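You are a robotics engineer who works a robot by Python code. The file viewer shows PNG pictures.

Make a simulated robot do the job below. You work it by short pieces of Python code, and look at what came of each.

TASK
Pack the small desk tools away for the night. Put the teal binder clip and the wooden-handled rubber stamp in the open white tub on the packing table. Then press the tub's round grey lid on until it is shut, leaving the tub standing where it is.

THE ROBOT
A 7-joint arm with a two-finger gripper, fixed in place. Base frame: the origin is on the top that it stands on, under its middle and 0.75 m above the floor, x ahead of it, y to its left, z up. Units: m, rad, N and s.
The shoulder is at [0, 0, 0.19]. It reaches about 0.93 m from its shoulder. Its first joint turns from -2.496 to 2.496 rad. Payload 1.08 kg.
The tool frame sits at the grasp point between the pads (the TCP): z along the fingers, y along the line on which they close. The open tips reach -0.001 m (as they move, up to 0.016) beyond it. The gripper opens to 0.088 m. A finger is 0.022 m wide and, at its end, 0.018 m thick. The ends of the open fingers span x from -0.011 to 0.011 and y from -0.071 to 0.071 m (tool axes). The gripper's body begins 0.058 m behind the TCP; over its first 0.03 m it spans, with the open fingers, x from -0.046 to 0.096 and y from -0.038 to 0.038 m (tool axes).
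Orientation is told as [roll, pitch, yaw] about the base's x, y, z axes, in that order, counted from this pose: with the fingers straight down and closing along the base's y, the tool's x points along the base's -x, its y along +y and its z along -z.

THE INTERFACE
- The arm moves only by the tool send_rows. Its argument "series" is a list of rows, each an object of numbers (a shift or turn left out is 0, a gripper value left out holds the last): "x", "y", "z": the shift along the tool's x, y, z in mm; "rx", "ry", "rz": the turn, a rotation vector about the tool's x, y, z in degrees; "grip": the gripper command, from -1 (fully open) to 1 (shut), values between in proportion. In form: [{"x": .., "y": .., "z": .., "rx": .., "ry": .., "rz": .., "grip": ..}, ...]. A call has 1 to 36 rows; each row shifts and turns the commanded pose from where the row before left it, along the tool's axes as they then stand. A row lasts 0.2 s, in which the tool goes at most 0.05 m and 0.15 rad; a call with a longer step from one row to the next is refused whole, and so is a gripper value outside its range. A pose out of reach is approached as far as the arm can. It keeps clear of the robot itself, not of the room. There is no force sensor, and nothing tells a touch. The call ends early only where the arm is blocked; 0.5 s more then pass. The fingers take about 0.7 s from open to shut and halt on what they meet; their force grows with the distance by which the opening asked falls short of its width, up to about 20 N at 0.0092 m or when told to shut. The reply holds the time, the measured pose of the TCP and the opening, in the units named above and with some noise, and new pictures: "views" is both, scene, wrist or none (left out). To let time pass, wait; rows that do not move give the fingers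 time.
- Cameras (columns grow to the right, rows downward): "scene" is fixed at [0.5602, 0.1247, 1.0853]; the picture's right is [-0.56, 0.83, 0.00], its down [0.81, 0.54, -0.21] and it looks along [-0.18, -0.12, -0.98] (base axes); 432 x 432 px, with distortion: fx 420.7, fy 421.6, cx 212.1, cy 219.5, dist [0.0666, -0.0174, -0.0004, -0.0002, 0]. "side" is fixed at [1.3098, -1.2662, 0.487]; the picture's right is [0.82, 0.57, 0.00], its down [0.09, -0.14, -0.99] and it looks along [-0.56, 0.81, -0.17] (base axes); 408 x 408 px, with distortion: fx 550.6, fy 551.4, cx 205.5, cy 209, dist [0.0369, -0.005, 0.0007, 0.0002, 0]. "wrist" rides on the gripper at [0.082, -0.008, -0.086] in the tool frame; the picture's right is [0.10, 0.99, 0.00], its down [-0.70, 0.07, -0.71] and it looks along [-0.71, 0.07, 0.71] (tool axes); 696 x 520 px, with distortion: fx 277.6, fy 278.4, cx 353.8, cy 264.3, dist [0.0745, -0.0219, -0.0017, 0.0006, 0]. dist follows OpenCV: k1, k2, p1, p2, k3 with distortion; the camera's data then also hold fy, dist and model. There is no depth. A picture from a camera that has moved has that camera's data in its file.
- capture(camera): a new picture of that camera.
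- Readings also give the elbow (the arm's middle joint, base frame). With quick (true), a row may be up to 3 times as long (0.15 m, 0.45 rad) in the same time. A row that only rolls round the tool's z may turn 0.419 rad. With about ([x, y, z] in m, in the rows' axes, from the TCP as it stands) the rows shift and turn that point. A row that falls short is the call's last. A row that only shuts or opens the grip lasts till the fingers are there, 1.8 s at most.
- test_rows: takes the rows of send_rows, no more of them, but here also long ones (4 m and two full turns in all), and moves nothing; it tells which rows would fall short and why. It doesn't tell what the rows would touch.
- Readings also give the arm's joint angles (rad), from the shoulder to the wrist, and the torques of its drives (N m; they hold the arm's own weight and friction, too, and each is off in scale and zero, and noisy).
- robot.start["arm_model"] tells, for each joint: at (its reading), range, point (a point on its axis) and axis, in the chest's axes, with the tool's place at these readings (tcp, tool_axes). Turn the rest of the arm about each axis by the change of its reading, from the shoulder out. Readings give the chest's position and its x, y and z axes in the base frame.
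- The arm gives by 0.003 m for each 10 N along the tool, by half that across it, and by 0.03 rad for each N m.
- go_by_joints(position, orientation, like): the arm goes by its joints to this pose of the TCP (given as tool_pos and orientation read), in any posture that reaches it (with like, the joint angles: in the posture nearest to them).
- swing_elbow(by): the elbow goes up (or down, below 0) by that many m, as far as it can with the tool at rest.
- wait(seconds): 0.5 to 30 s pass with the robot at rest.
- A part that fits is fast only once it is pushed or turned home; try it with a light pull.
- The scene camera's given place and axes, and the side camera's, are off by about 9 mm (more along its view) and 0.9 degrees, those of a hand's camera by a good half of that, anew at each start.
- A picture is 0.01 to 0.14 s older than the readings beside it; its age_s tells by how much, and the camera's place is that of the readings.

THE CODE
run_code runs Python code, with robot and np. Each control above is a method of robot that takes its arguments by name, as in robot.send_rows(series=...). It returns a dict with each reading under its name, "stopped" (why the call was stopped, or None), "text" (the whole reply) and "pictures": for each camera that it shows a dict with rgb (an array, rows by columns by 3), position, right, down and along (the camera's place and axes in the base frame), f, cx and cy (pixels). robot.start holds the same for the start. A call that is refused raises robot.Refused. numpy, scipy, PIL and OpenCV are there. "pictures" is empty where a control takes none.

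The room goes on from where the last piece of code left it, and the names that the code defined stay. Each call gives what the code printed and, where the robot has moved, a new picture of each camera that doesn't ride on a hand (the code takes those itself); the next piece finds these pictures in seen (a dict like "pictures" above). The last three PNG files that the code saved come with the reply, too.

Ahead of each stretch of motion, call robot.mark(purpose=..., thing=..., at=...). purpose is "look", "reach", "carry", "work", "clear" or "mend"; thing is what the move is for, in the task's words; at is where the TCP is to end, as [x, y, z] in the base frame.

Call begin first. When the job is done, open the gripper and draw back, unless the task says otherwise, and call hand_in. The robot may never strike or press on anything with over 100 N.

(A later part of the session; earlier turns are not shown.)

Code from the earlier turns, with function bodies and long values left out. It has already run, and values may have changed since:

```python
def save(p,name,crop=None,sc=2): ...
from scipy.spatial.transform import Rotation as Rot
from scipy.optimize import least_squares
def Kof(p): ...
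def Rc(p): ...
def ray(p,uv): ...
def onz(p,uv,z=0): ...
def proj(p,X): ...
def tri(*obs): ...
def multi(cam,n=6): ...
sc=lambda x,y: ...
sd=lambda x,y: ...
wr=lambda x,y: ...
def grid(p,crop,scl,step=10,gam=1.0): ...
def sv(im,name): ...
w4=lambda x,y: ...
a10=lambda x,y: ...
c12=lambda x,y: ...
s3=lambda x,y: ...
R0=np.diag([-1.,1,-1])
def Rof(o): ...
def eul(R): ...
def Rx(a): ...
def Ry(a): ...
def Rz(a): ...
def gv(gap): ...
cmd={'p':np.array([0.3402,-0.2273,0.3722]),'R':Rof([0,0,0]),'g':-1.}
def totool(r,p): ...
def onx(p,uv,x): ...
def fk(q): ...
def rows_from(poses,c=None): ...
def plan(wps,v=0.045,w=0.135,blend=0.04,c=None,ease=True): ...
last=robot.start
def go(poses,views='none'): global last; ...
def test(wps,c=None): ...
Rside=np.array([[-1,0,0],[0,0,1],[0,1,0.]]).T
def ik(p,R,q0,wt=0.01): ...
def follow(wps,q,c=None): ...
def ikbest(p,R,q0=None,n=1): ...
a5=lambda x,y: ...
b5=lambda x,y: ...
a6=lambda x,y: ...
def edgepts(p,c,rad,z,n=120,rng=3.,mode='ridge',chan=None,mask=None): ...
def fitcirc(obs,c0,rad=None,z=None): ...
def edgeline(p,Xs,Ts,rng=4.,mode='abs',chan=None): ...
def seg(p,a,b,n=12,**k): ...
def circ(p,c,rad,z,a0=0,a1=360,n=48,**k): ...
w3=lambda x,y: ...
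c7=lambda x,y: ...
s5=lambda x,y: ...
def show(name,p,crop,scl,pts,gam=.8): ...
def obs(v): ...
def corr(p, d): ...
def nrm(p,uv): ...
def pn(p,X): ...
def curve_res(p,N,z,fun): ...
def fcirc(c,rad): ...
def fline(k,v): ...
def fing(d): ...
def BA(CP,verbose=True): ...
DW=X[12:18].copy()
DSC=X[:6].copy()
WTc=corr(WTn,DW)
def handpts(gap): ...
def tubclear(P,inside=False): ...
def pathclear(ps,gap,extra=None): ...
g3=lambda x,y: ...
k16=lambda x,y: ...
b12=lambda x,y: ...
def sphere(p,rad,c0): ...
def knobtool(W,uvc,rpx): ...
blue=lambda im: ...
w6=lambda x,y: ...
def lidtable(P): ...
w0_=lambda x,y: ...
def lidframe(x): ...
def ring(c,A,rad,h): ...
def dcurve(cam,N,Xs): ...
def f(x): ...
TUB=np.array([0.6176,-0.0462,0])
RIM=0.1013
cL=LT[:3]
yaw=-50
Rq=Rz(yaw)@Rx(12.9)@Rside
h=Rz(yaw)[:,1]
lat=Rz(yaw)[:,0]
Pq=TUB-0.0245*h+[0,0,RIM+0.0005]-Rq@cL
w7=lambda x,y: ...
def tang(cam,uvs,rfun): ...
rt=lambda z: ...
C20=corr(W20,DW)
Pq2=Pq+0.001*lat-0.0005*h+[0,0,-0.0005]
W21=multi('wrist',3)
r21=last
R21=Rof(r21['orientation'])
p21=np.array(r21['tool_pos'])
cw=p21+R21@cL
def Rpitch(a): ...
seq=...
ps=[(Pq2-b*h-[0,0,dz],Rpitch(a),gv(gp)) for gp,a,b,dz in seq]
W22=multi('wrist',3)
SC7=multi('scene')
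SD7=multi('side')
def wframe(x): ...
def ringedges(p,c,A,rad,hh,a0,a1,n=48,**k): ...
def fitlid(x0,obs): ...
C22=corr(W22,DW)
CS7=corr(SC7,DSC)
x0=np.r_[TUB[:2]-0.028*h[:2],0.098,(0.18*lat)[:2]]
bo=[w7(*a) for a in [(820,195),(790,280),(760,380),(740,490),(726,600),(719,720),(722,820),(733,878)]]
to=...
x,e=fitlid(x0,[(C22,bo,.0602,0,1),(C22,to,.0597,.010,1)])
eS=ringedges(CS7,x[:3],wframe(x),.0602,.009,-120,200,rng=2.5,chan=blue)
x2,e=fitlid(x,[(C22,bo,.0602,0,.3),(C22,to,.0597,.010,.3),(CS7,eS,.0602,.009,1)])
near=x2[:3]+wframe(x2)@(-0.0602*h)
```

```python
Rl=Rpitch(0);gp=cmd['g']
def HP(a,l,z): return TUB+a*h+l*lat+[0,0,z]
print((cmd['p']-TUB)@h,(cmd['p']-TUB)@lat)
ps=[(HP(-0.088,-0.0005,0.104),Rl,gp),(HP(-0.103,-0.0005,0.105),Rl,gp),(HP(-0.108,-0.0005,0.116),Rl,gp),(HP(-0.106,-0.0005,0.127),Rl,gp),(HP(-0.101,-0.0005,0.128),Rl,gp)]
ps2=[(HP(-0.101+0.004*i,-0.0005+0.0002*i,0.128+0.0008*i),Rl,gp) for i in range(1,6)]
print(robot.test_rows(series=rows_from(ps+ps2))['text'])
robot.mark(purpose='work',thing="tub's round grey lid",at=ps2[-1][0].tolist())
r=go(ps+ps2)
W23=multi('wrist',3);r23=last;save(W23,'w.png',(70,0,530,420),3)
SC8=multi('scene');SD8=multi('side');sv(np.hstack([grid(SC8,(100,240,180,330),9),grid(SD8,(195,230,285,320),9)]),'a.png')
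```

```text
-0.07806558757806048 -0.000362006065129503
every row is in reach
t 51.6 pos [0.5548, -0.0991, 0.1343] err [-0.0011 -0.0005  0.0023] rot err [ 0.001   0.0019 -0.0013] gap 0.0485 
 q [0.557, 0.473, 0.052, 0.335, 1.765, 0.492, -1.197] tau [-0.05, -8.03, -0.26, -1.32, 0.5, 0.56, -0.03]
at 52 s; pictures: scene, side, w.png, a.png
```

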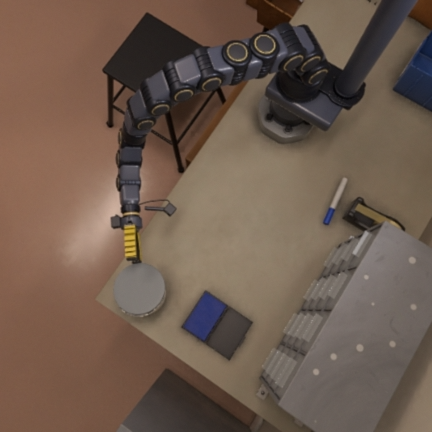

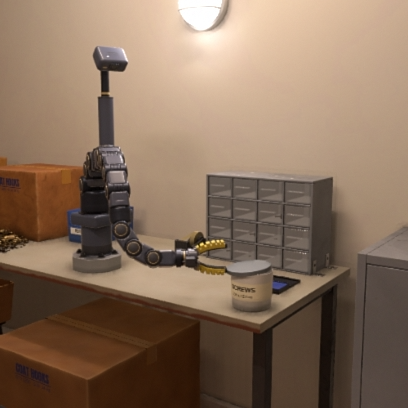

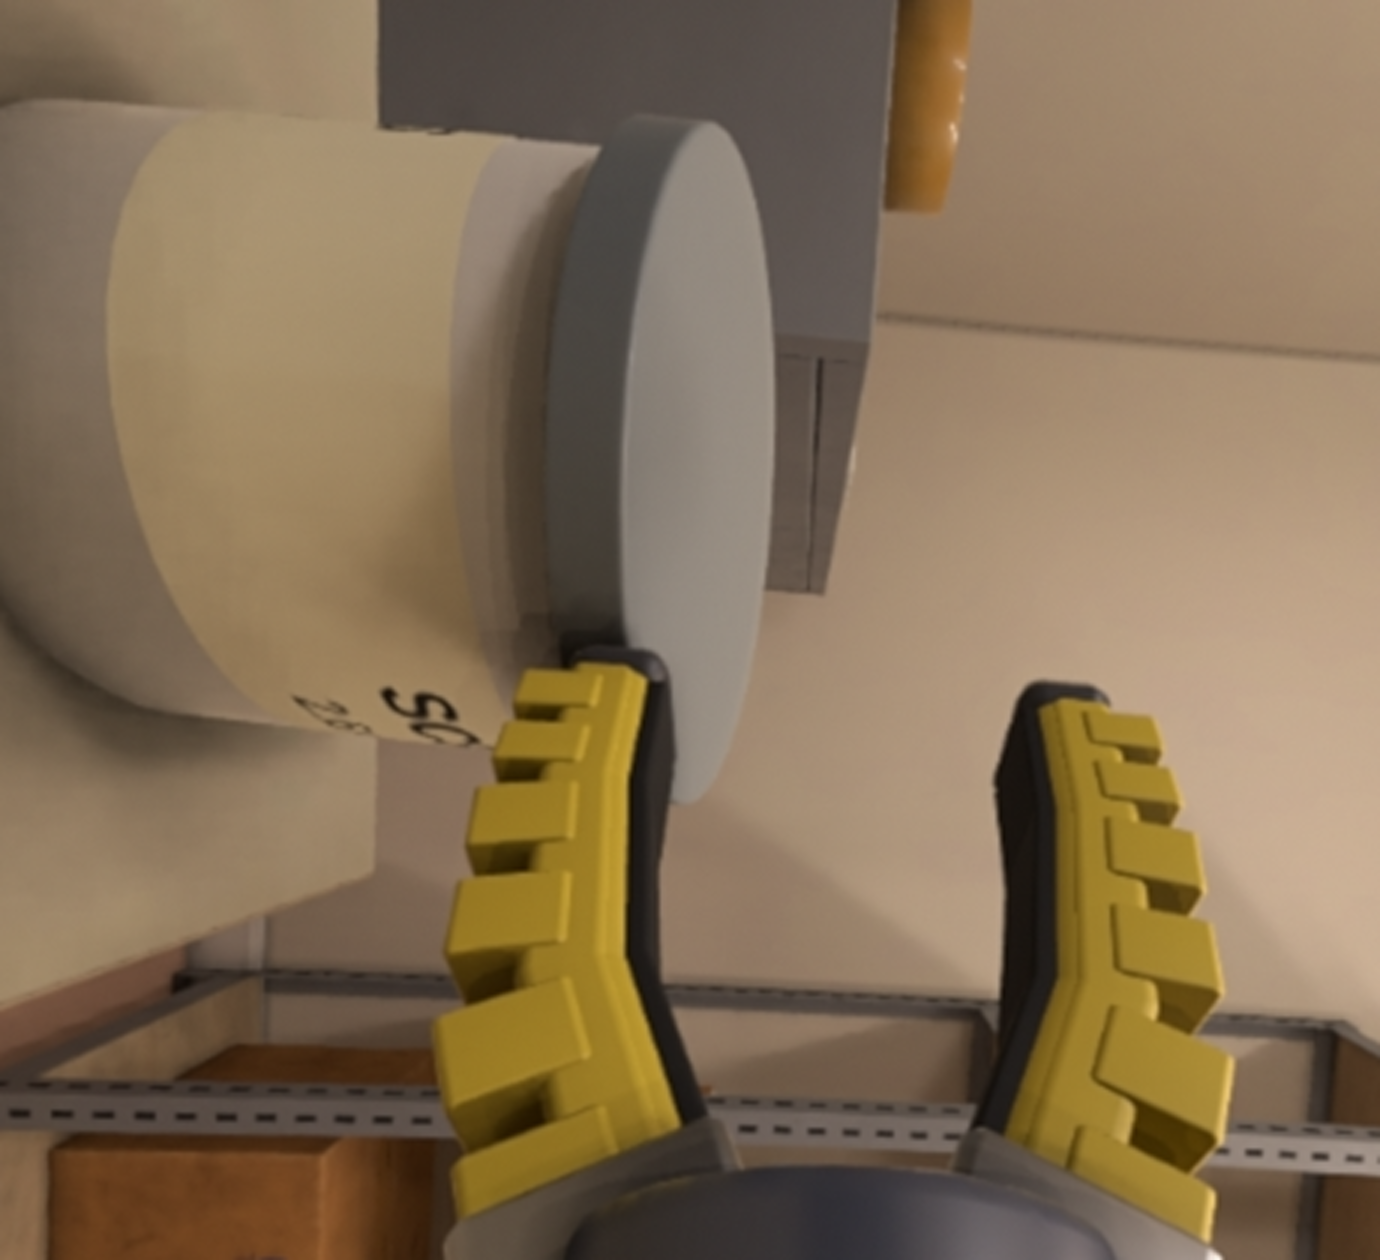

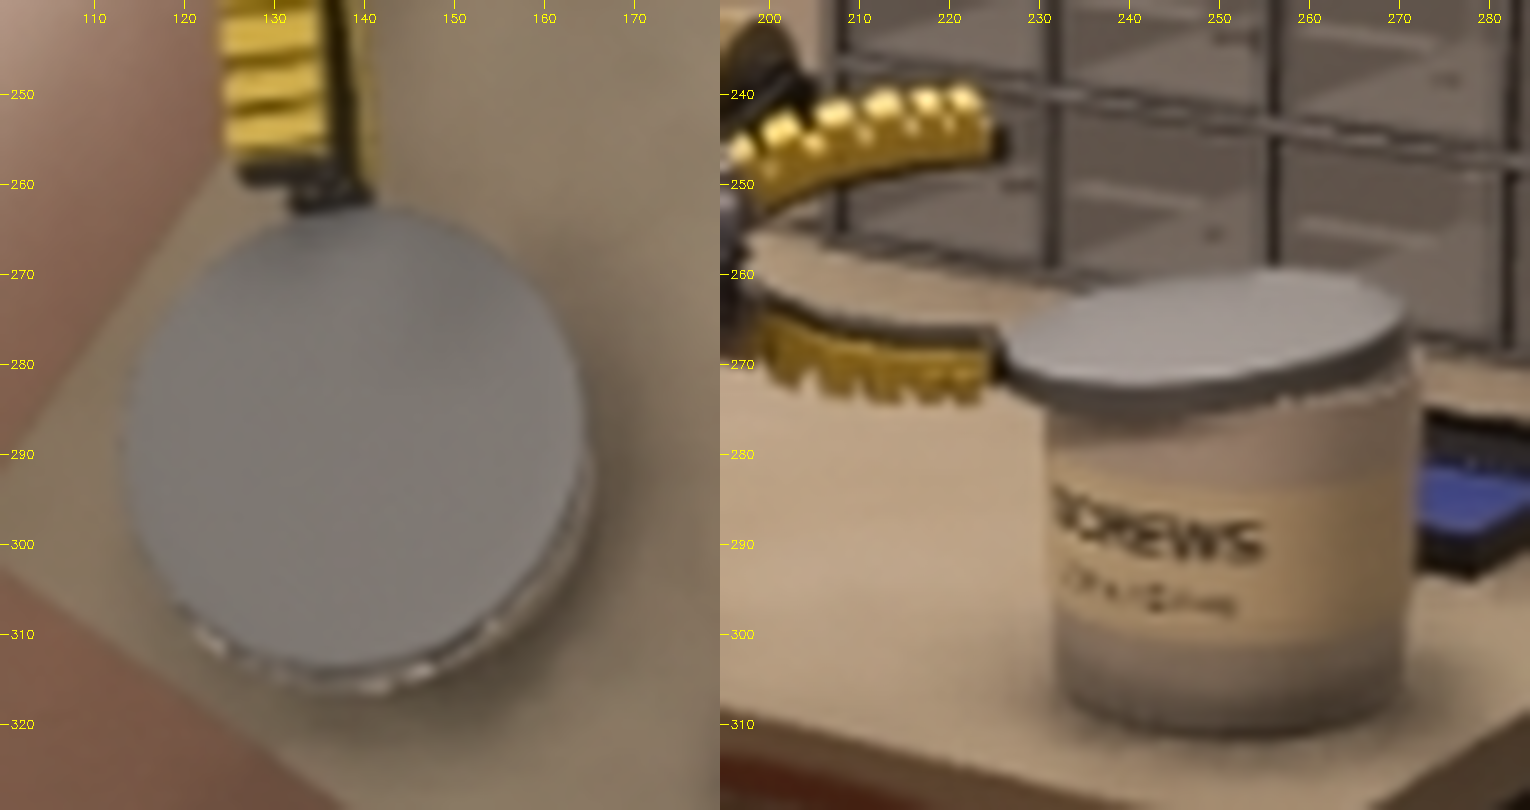

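```python
def lidtub(W,SC,bo,to,tb,x0):
    C=corr(W,DW);CSx=corr(SC,DSC);bo=[w7(*a) for a in bo];to=[w7(*a) for a in to]
    x,e=fitlid(x0,[(C,bo,.0602,0,1),(C,to,.0597,.010,1)]);t,e2=tang(C,[w7(*a) for a in tb],rt)
    d=np.r_[x[:2]-t,0];print('wrist lid',x[:3],'tub',t,'along',round(d@h,4),'lat',round(d@lat,4),'tilt',np.degrees([x[3:]@lat[:2],x[3:]@h[:2]]),np.abs(e).max().round(2),np.abs(e2).max().round(2))
    return x,t,C,CSx
x,t,C23,CS8=lidtub(W23,SC8,[(615,128),(590,165),(565,240),(551,340),(546,440),(548,540),(553,610)],[(685,133),(655,190),(633,290),(622,400),(620,520),(624,630),(733,142),(757,220),(772,330),(775,440),(769,560),(752,680),(725,770)],[(590,146),(520,139),(170,109),(70,99),(490,746),(260,724),(190,714)],np.r_[TUB[:2]-0.008*h[:2],0.1,(0.13*lat)[:2]])
eS=ringedges(CS8,x[:3],wframe(x),.0602,.009,-120,200,rng=2.5,chan=blue)
xs,e=fitlid(x,[(CS8,eS,.0602,.009,1),(C23,[w7(*a) for a in [(685,133),(633,290),(620,520),(757,220),(775,440),(752,680)]],.0597,.01,.3)]);print(xs,(xs[:3]-[.617,-.0459,0])@h,(xs[:3]-[.617,-.0459,0])@lat)
print('tub scene',fitcirc([(CS8,circ(CS8,TUB,.0554,RIM,mode='ridge',rng=2,a0=-10,a1=90,n=30))],np.array([.618,-.046,.1013,.055]),z=0.1013,rad=0.0553))
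p23=np.array(r23['tool_pos']);print((p23-TUB)@h,(p23-TUB)@lat)
show('a.png',SC8,(105,255,175,325),12,[((0,255,0),proj(CS8,ring(xs[:3],wframe(xs),.0602,.009)[::6])),((255,0,0),proj(CS8,ring(np.array([.617,-.0459,RIM]),np.eye(3),.0553,0)[::6]))]);
```

```text
wrist lid [ 0.613  -0.0507  0.0986] tub [ 0.6207 -0.0472] along -0.0081 lat -0.0023 tilt [ 6.8929 -2.6326] 0.79 0.44
[ 0.6118 -0.0484  0.0987  0.039  -0.1133] -0.005647642318596996 -0.0014145936327019924
tub scene (array([ 0.6176, -0.0452,  0.1013,  0.0553]), 0.41647796244728696)
-0.0821110555802898 0.00015668915267921742
at 52 s; pictures: a.png
```

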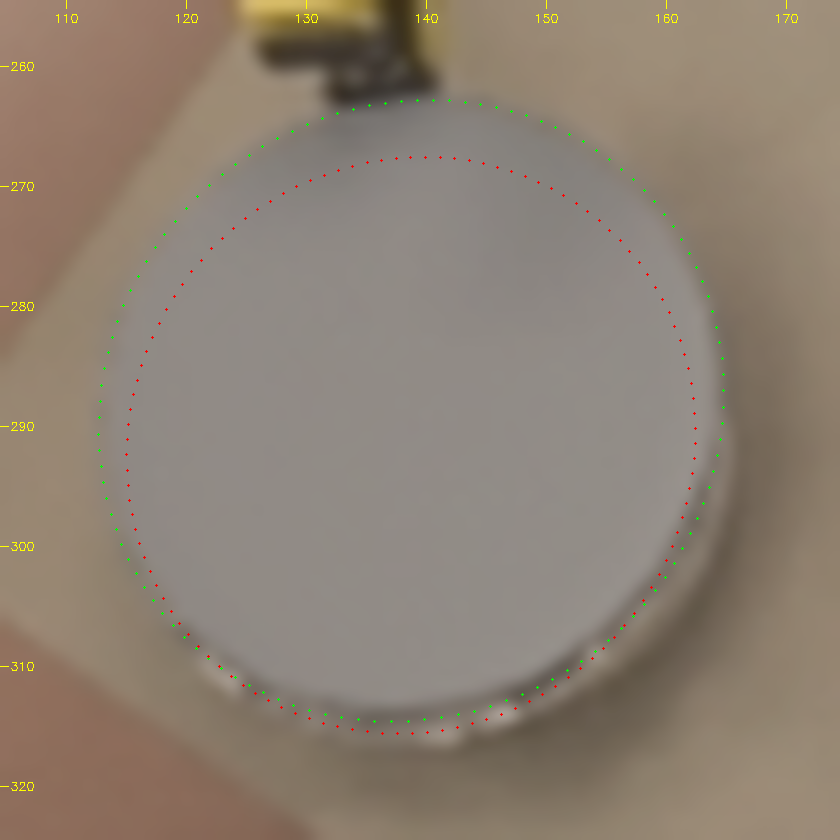

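```python
ps=[(HP(-0.081+0.0021*i,0.0005+0.00105*i,0.132-0.0002*i),Rl,gp) for i in range(1,5)]
robot.mark(purpose='work',thing="tub's round grey lid",at=ps[-1][0].tolist())
r=go(ps)
W24=multi('wrist',3);r24=last;save(W24,'w.png',(70,0,530,420),3)
SC9=multi('scene');SD9=multi('side');sv(np.hstack([grid(SC9,(100,240,180,330),9),grid(SD9,(195,230,285,320),9)]),'a.png')
p24=np.array(r24['tool_pos']);print((p24-TUB)@h,(p24-TUB)@lat)
```

```text
t 52.8 pos [0.5637, -0.0951, 0.1332] err [-0.0013  0.0014  0.002 ] rot err [ 0.0008 -0.0009 -0.0033] gap 0.0485 
 q [0.538, 0.478, 0.051, 0.325, 1.784, 0.489, -1.176] tau [-0.19, -8.28, -0.58, -0.92, 0.52, 0.55, -0.02]
-0.07272210959778473 0.0028133211064135235
at 53 s; pictures: scene, side, w.png, a.png
```

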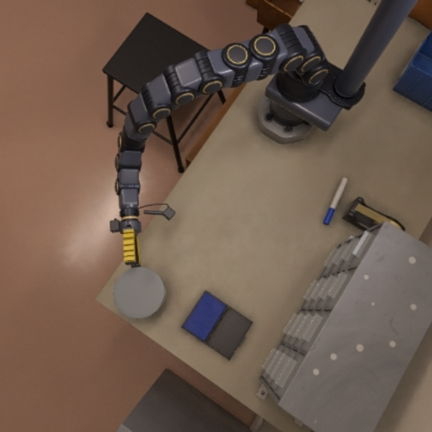

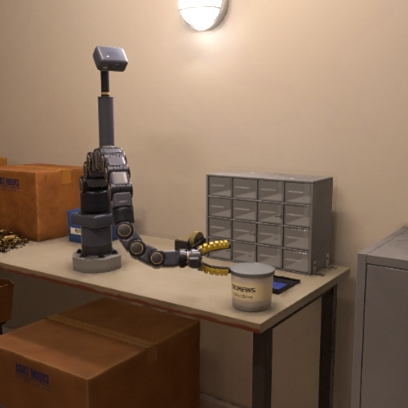

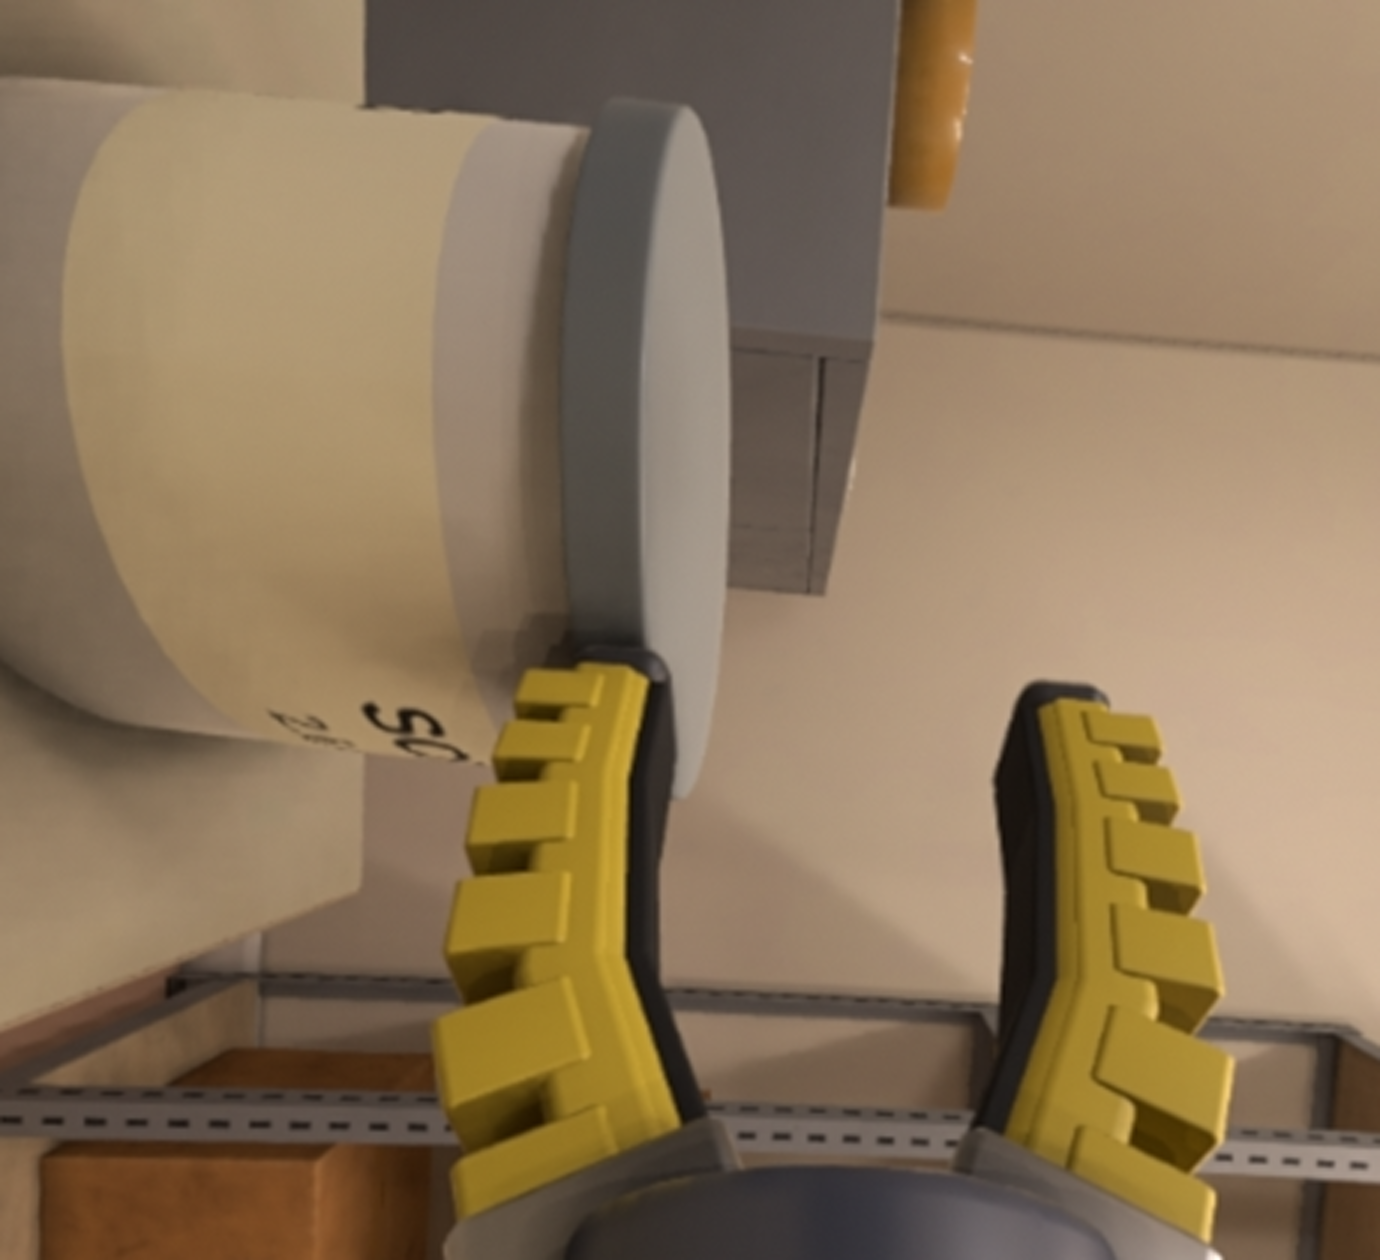

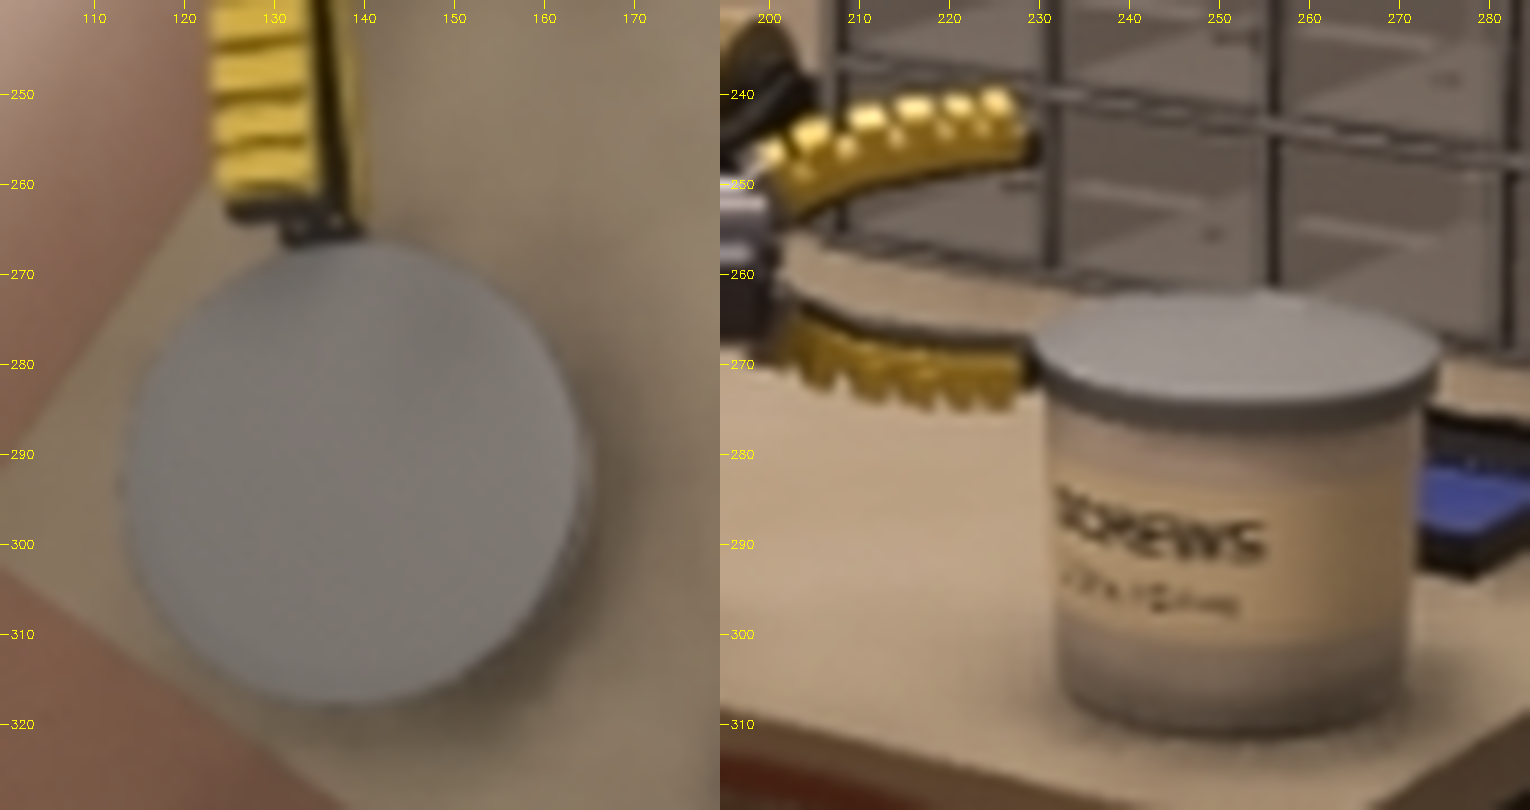

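```python
x,t,C24,CS9=lidtub(W24,SC9,[(603,107),(586,150),(571,220),(563,320),(561,440),(564,540),(569,620)],[(675,115),(659,165),(646,260),(640,380),(640,500),(644,630),(704,130),(720,220),(729,330),(731,450),(727,580),(718,690),(701,765)],[(580,127),(510,118),(140,88),(20,76),(480,764),(230,737),(140,724)],np.r_[TUB[:2],0.095,0,0])
eS=ringedges(CS9,x[:3],wframe(x),.0602,.009,0,360,rng=2.5,chan=blue);Ls=fitcirc([(CS9,eS)],np.array([.618,-.046,.103,.06]),z=0.103);print(Ls)
LCT=np.array([(x[0]+Ls[0][0])/2,(x[1]+Ls[0][1])/2,x[2]+0.0102]);print(LCT)
for ypr,lean in ((0,8),(0,10),(20,10),(40,10)):
    Rpr=Ry(-lean)@Rz(ypr)@R0
    Ppr=LCT-0.0145*Rpr[:,2]
    wps=[(cmd['p']-0.012*h+[0,0,0.004],Rl,gp,0.014),(HP(-0.07,0,0.175),Rz(-42)@Rx(-22)@Rside,0.3),(Ppr+[-0.004,0,0.035],Rpr,1.0),(Ppr+[0,0,0.008],Rpr,1.0,0.014)]
    ps=plan(wps,blend=0.02);print(ypr,lean,len(ps),robot.test_rows(series=rows_from(ps+[(Ppr-[0,0,0.015],Rpr,1.0)]))['text'])
```

```text
wrist lid [ 0.6212 -0.046   0.0933] tub [ 0.6213 -0.0465] along 0.0002 lat -0.0004 tilt [ 0.4598 -0.313 ] 0.99 0.69
(array([ 0.6181, -0.0448,  0.103 ,  0.0603]), 0.29132027818312356)
[ 0.6196 -0.0454  0.1035]
0 8 17 every row is in reach
0 10 17 every row is in reach
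20 10 19 every row is in reach
40 10 21 every row is in reach
at 53 s; pictures: scene, side
```

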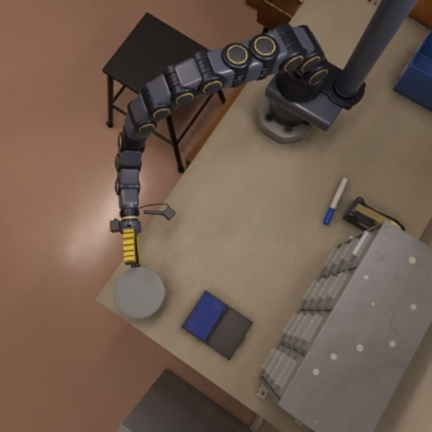

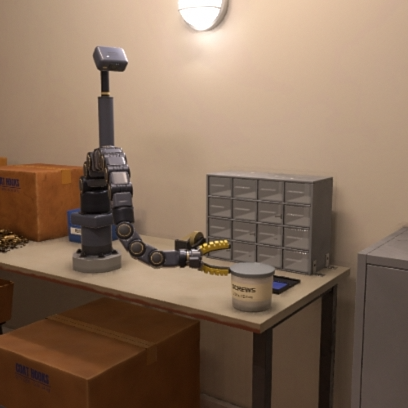

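```python
def zon(cam,uv,c,rf):
    o,d=ray(cam,uv);tt=np.arange(0.01,0.3,0.00005);P=o+tt[:,None]*d
    f=np.hypot(P[:,0]-c[0],P[:,1]-c[1])-rf(P[:,2]);i=np.argmax(f<0);return P[i,2]
t20=np.array([0.6194,-0.0459])
print('open tub: label top',[zon(C20,w7(*a),t20,rt).round(4) for a in [(443,340),(462,480),(488,640)]],'rim',[zon(C20,w7(*a),t20,rt).round(4) for a in [(641,320),(660,480),(676,640)]])
print('now: label top',[zon(C24,w7(*a),t,rt).round(4) for a in [(435,300),(434,430),(449,580)]],'skirt bottom',[zon(C24,w7(*a),x[:2],lambda z:0*z+.0602).round(4) for a in [(563,320),(561,440),(564,540)]])
Rpr=Ry(-9)@Rz(-45)@R0
Ppr=LCT-0.0150*Rpr[:,2]+[0.001,0,0]
Ppr[2]=LCT[2]-(handpts(0.0)[:12]@Rpr.T)[:,2].min()-0.001
wps=[(cmd['p']-0.010*h+[0,0,0.012],Rz(-50)@Rx(-4)@Rside,gp,0.016),(HP(-0.06,0,0.172),Rz(-52)@Rx(-35)@Rside,0.5),(Ppr+[-0.004,0,0.03],Rpr,1.0),(Ppr+[0,0,0.006],Rpr,1.0,0.014)]
ps=plan(wps,blend=0.02);print(Ppr,len(ps),robot.test_rows(series=rows_from(ps+[(Ppr-[0,0,0.015],Rpr,1.0)]))['text'])
def lidclear(P):
    r=np.hypot(P[:,0]-LCT[0],P[:,1]-LCT[1]);return np.hypot(np.maximum(r-0.0603,0),np.maximum(P[:,2]-LCT[2],0)).min()
print([lidclear(handpts((1-g_)*0.044)@R.T+p).round(4) for p,R,g_ in ps])
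```

```text
open tub: label top [np.float64(0.0757), np.float64(0.0761), np.float64(0.0758)] rim [np.float64(0.1013), np.float64(0.1015), np.float64(0.1016)]
now: label top [np.float64(0.0749), np.float64(0.0749), np.float64(0.0747)] skirt bottom [np.float64(0.0929), np.float64(0.0928), np.float64(0.0927)]
[ 0.6183 -0.0454  0.1188] 15 every row is in reach
[np.float64(0.0061), np.float64(0.0142), np.float64(0.0191), np.float64(0.0259), np.float64(0.0338), np.float64(0.0399), np.float64(0.0387), np.float64(0.0374), np.float64(0.0356), np.float64(0.0338), np.float64(0.032), np.float64(0.0301), np.float64(0.0239), np.float64(0.0113), np.float64(0.0048)]
at 53 s; pictures: scene, side
```

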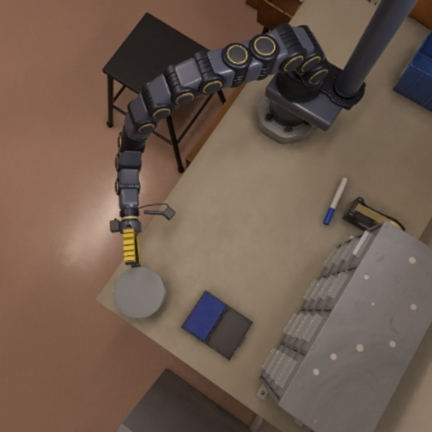

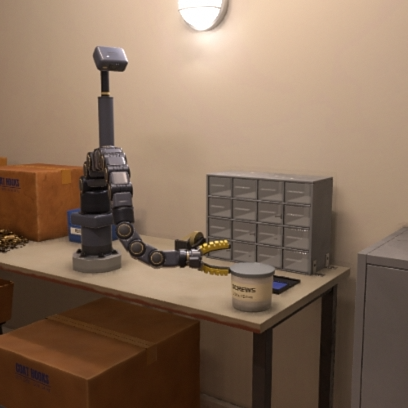

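```python
Ppr=Ppr+[0.004,0,0]
wps=[(cmd['p']-0.010*h+[0,0,0.012],Rz(-50)@Rx(-4)@Rside,gp,0.016),(HP(-0.06,0,0.172),Rz(-52)@Rx(-35)@Rside,0.5),(Ppr+[-0.004,0,0.032],Rpr,1.0),(Ppr+[0,0,0.008],Rpr,1.0,0.012)]
ps=plan(wps,blend=0.02);tx=robot.test_rows(series=rows_from(ps+[(Ppr-[0,0,0.015],Rpr,1.0)]))['text'];print(tx)
if 'every' in tx:
    robot.mark(purpose='reach',thing="tub's round grey lid",at=Ppr.tolist())
    r=go(ps);tau0=np.array(r['joint torques'])
    W25=multi('wrist',3);r25=last;save(W25,'w.png',None,2)
    SD10=multi('side')
```

```text
every row is in reach
t 56.1 pos [0.6215, -0.0451, 0.1271] err [-0.0008  0.0003  0.0003] rot err [ 0.0002 -0.0004 -0.0014] gap 0.0 
 q [0.393, 0.511, -0.215, -0.002, 0.01, 0.483, 0.822] tau [0.66, -9.24, -0.44, -2.68, 0.1, -0.05, -0.05]
at 56 s; pictures: scene, side, w.png
```

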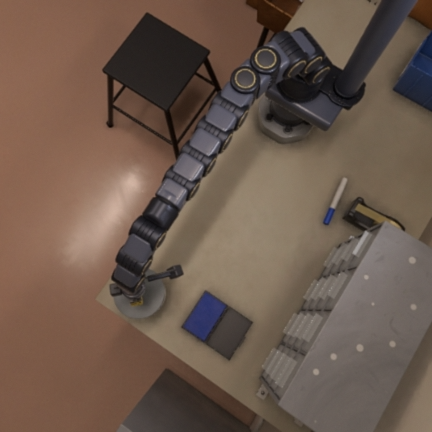

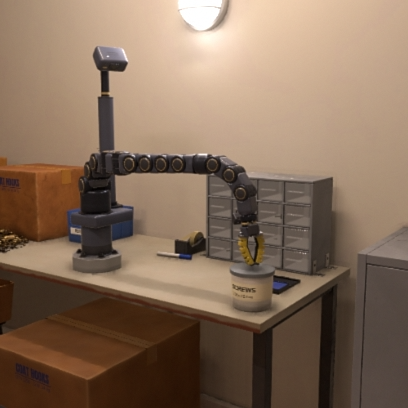

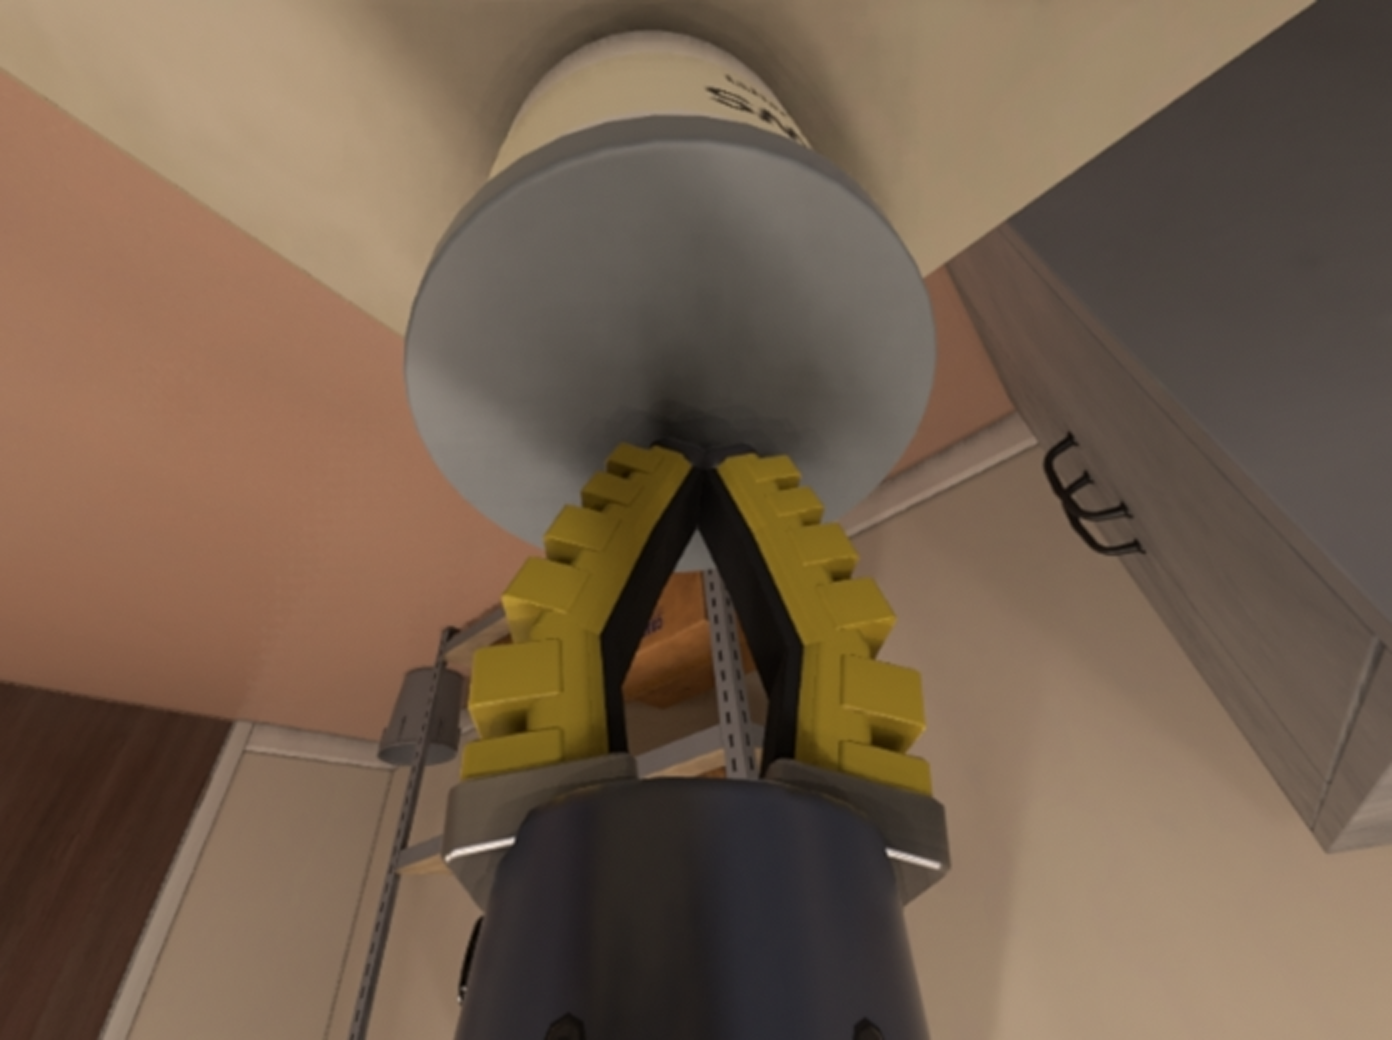

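```python
robot.mark(purpose='work',thing="tub's round grey lid",at=Ppr.tolist())
ps=[(Ppr+[0,0,dz],Rpr,1.0) for dz in (0.004,0.001,-0.0015,-0.004,-0.006,-0.006)]
r=go(ps);print('dtau',np.array(r['joint torques'])-tau0)
W26=multi('wrist',3);r26=last;save(W26,'w.png',None,2)
```

```text
t 57.4 pos [0.623, -0.0462, 0.1186] err [ 0.0007 -0.0008  0.0058] rot err [-0.0012 -0.0061  0.001 ] gap 0.0 
 q [0.391, 0.517, -0.213, 0.002, 0.002, 0.475, 0.822] tau [-0.39, 2.3, -0.74, 4.46, 0.15, 0.26, -0.08]
dtau [-1.05 11.54 -0.3   7.14  0.05  0.31 -0.03]
at 57 s; pictures: scene, side, w.png
```

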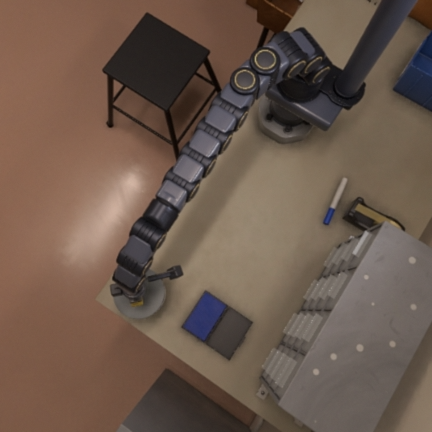

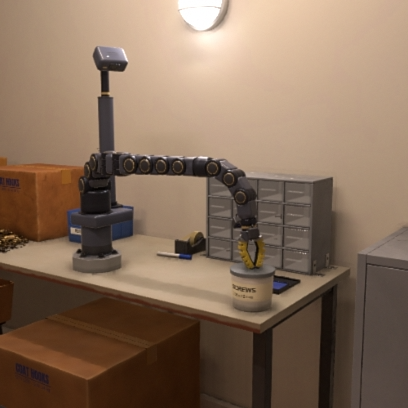

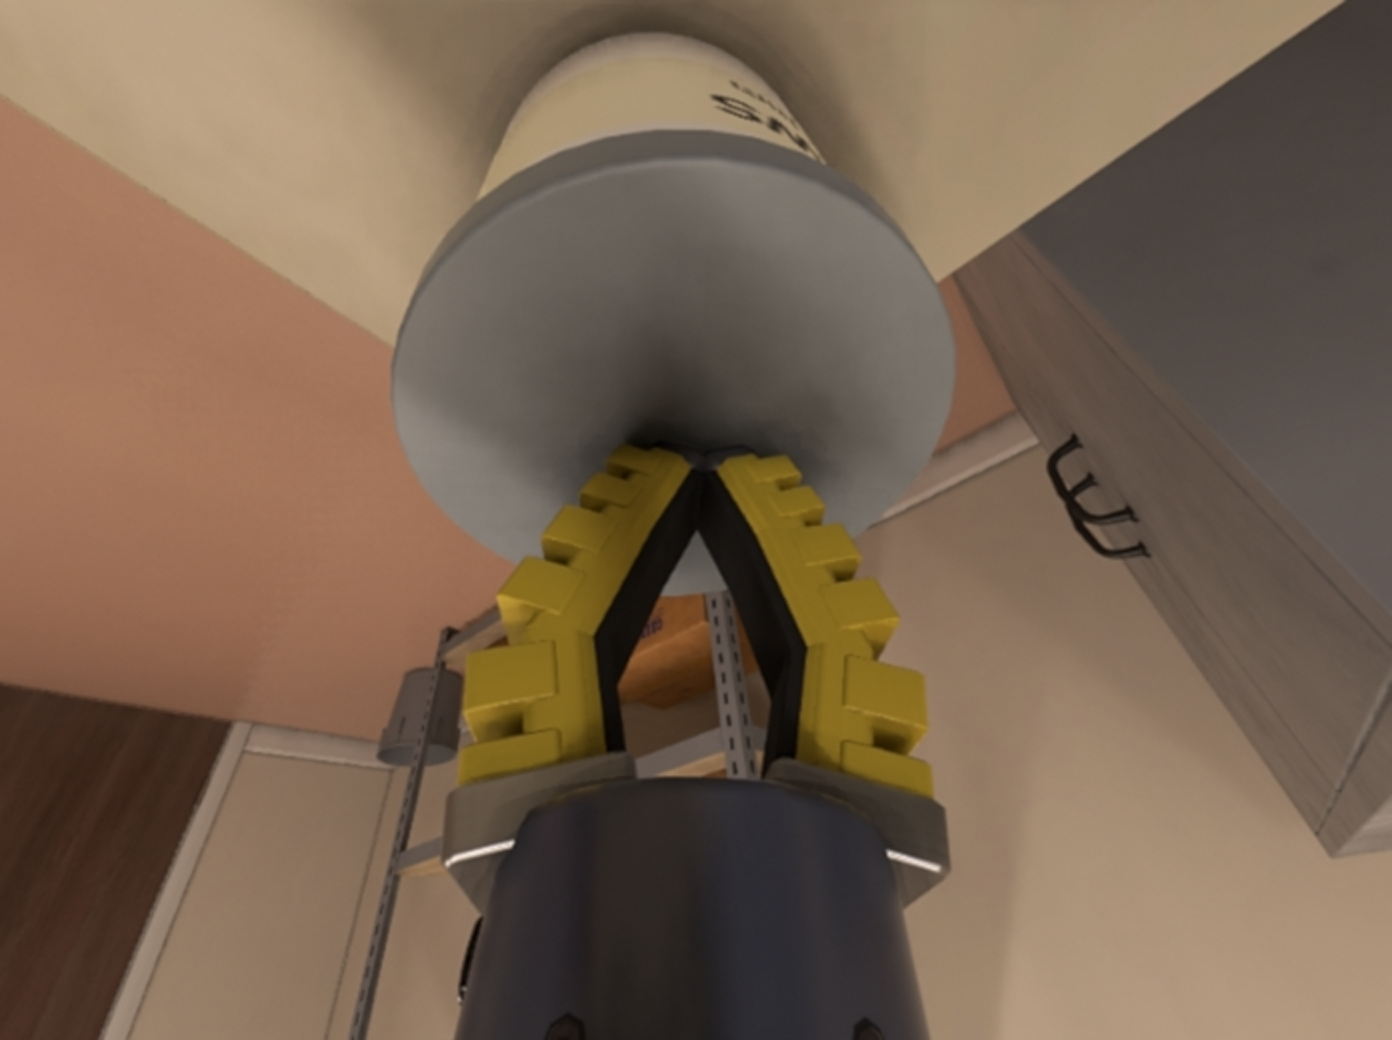

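```python
robot.mark(purpose='work',thing="tub's round grey lid",at=Ppr.tolist())
r=go([(Ppr+[0,0,dz],Rpr,1.0) for dz in (-0.009,-0.012,-0.012,-0.012)]);print('dtau',np.array(r['joint torques'])-tau0)
W27=multi('wrist',3);r27=last;save(W27,'w.png',None,2)
SD11=multi('side');sv(np.hstack([grid(SD10,(215,240,290,320),9),grid(SD11,(215,240,290,320),9)]),'a.png')
for W in (W25,W26,W27):
    C=corr(W,DW);c0=np.array([LCT[0],LCT[1],0.1035])
    e=ringedges(C,c0,np.eye(3),.0598,0,10,260,n=60,rng=5,mode='abs');print(fitcirc([(C,e)],np.r_[c0,.06],rad=0.0598))
```

```text
t 58.3 pos [0.6233, -0.0462, 0.117] err [ 0.001  -0.0008  0.0102] rot err [-0.0041 -0.0075 -0.0031] gap 0.0 
 q [0.389, 0.517, -0.213, 0.002, -0.002, 0.473, 0.824] tau [-1.07, 16.33, -1.58, 12.99, 0.34, 0.45, -0.08]
dtau [-1.73 25.57 -1.14 15.67  0.24  0.5  -0.03]
(array([ 0.6189, -0.0468,  0.1027,  0.0598]), 0.1529813497810964)
(array([ 0.619 , -0.0458,  0.103 ,  0.0598]), 0.20514287403320536)
(array([ 0.6202, -0.045 ,  0.1026,  0.0598]), 0.20242503943262297)
at 58 s; pictures: scene, side, w.png, a.png
```

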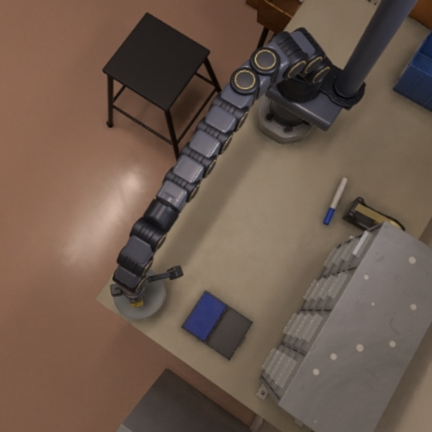

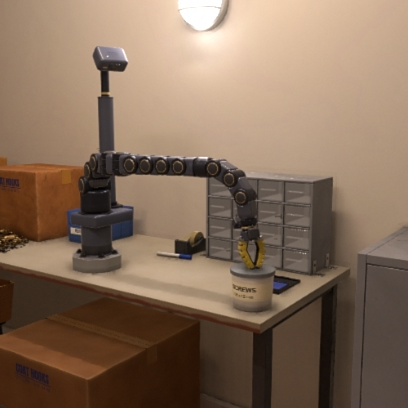

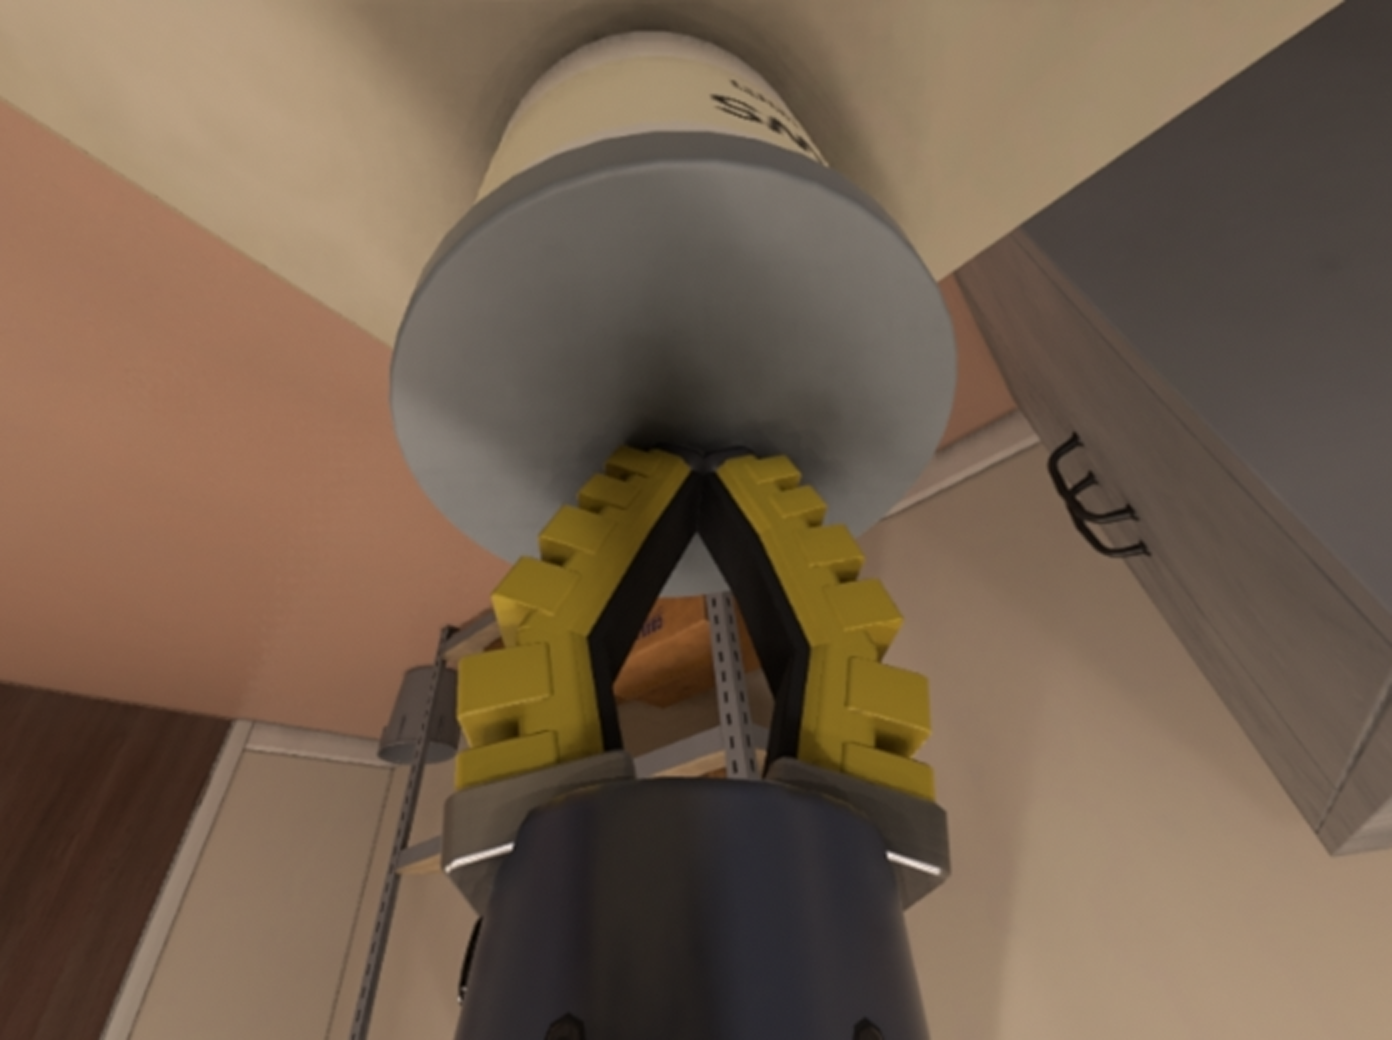

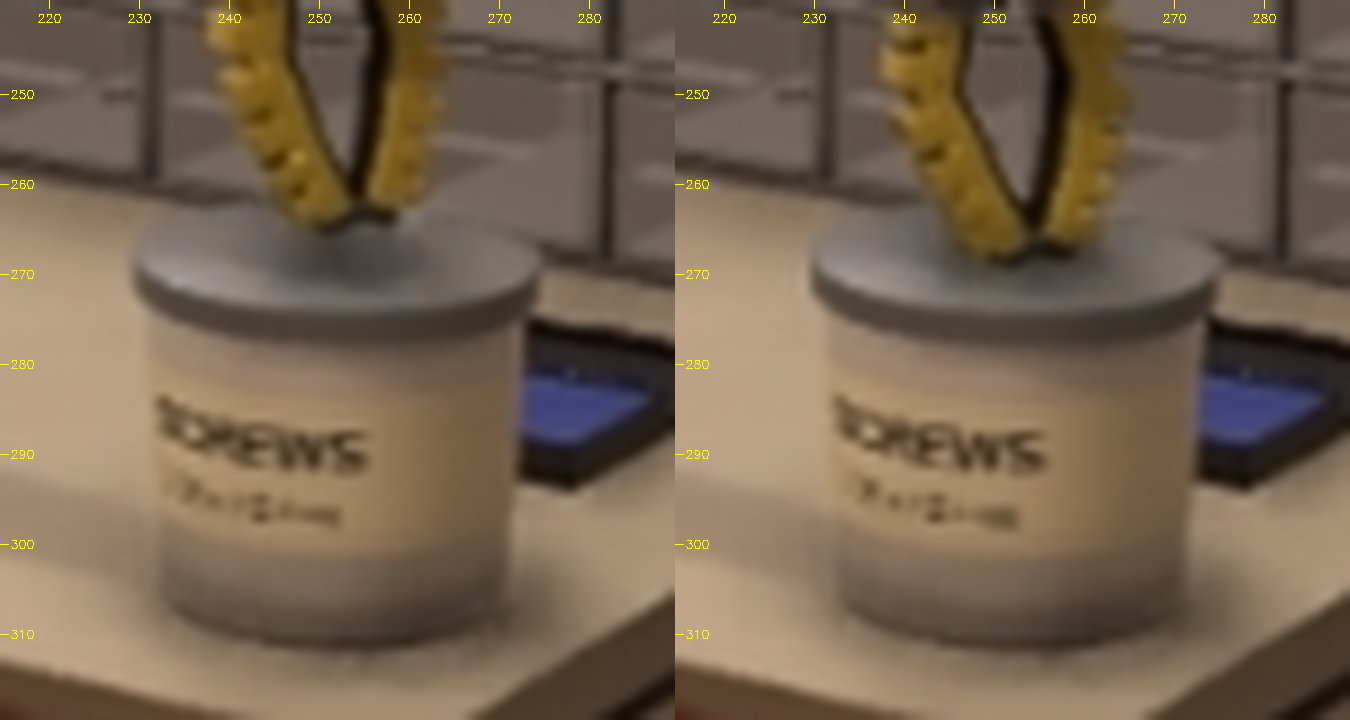

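```python
def edgex(p,row0,row1,c0,c1):
    v=p['rgb'][row0:row1].astype(float).mean((0,2))[c0:c1];d=np.abs(np.diff(v));i=np.argmax(d);s=slice(max(i-2,0),i+3)
    return c0+.5+(np.arange(len(d))[s]*d[s]).sum()/d[s].sum()
def edgey(p,c0,c1,r0,r1):
    v=p['rgb'][:,c0:c1].astype(float).mean((1,2))[r0:r1];d=np.abs(np.diff(v));i=np.argmax(d);s=slice(max(i-2,0),i+3)
    return r0+.5+(np.arange(len(d))[s]*d[s]).sum()/d[s].sum()
for n,p in (('dropped',SD9),('before',SD10),('pressed',SD11)):
    print(n,'lidL %.2f lidR %.2f tubR %.2f skirt bottom %.2f tub bottom %.2f'%(edgex(p,270,272,226,233),edgex(p,271,273,271,278),edgex(p,278,282,269,276),edgey(p,248,257,275,281),edgey(p,248,257,309,316)))
for n,W in (('before',W25),('19N',W26),('40N',W27)):
    C=corr(W,DW);c0=np.array([LCT[0],LCT[1],0.1028])
    e=ringedges(C,c0,np.eye(3),.0598,0,10,260,n=90,rng=4,mode='abs');L,_=fitcirc([(C,e)],np.r_[c0,.06],rad=0.0598)
    # label's lower edge and the tub's outline
    yel=lambda im: im[:,:,1]-im[:,:,2]
    out=[]
    for sgn in (1,-1):
        v=C['position'][:2]-L[:2];D=np.linalg.norm(v);a0=np.arctan2(v[1],v[0]);Xs=[];Ts=[]
        for z in np.linspace(0.035,0.07,10):
            a=a0+sgn*np.arccos(rt(z)/D);Xs.append(np.r_[L[:2]+rt(z)*np.array([np.cos(a),np.sin(a)]),z]);Ts.append(np.array([0,0,1.]))
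        out.append(edgeline(C,Xs,Ts,rng=5))
    tt,res=tang(C,np.concatenate(out),rt)
    side=np.array([-v[1],v[0]])/D
    print(n,L,tt,'lid-tub across view',((L[:2]-tt)@side).round(5),'along view',((L[:2]-tt)@v/D).round(5),np.std(res).round(2),side)
```

```text
dropped lidL 230.00 lidR 274.11 tubR 272.73 skirt bottom 278.36 tub bottom 312.23
before lidL 229.66 lidR 274.17 tubR 272.67 skirt bottom 278.36 tub bottom 311.69
pressed lidL 229.93 lidR 274.31 tubR 273.08 skirt bottom 278.42 tub bottom 311.77
before [ 0.6189 -0.0467  0.1026  0.0598] [ 0.6183 -0.0464] lid-tub across view -0.00012 along view -0.00066 1.09 [-0.594  -0.8045]
19N [ 0.619  -0.0458  0.103   0.0598] [ 0.6186 -0.0456] lid-tub across view -0.00011 along view -0.00044 0.97 [-0.5922 -0.8058]
40N [ 0.6202 -0.0451  0.1025  0.0598] [ 0.6199 -0.0448] lid-tub across view 6e-05 along view -0.00038 0.97 [-0.5962 -0.8028]
at 58 s; pictures: none, as the robot has not moved
```

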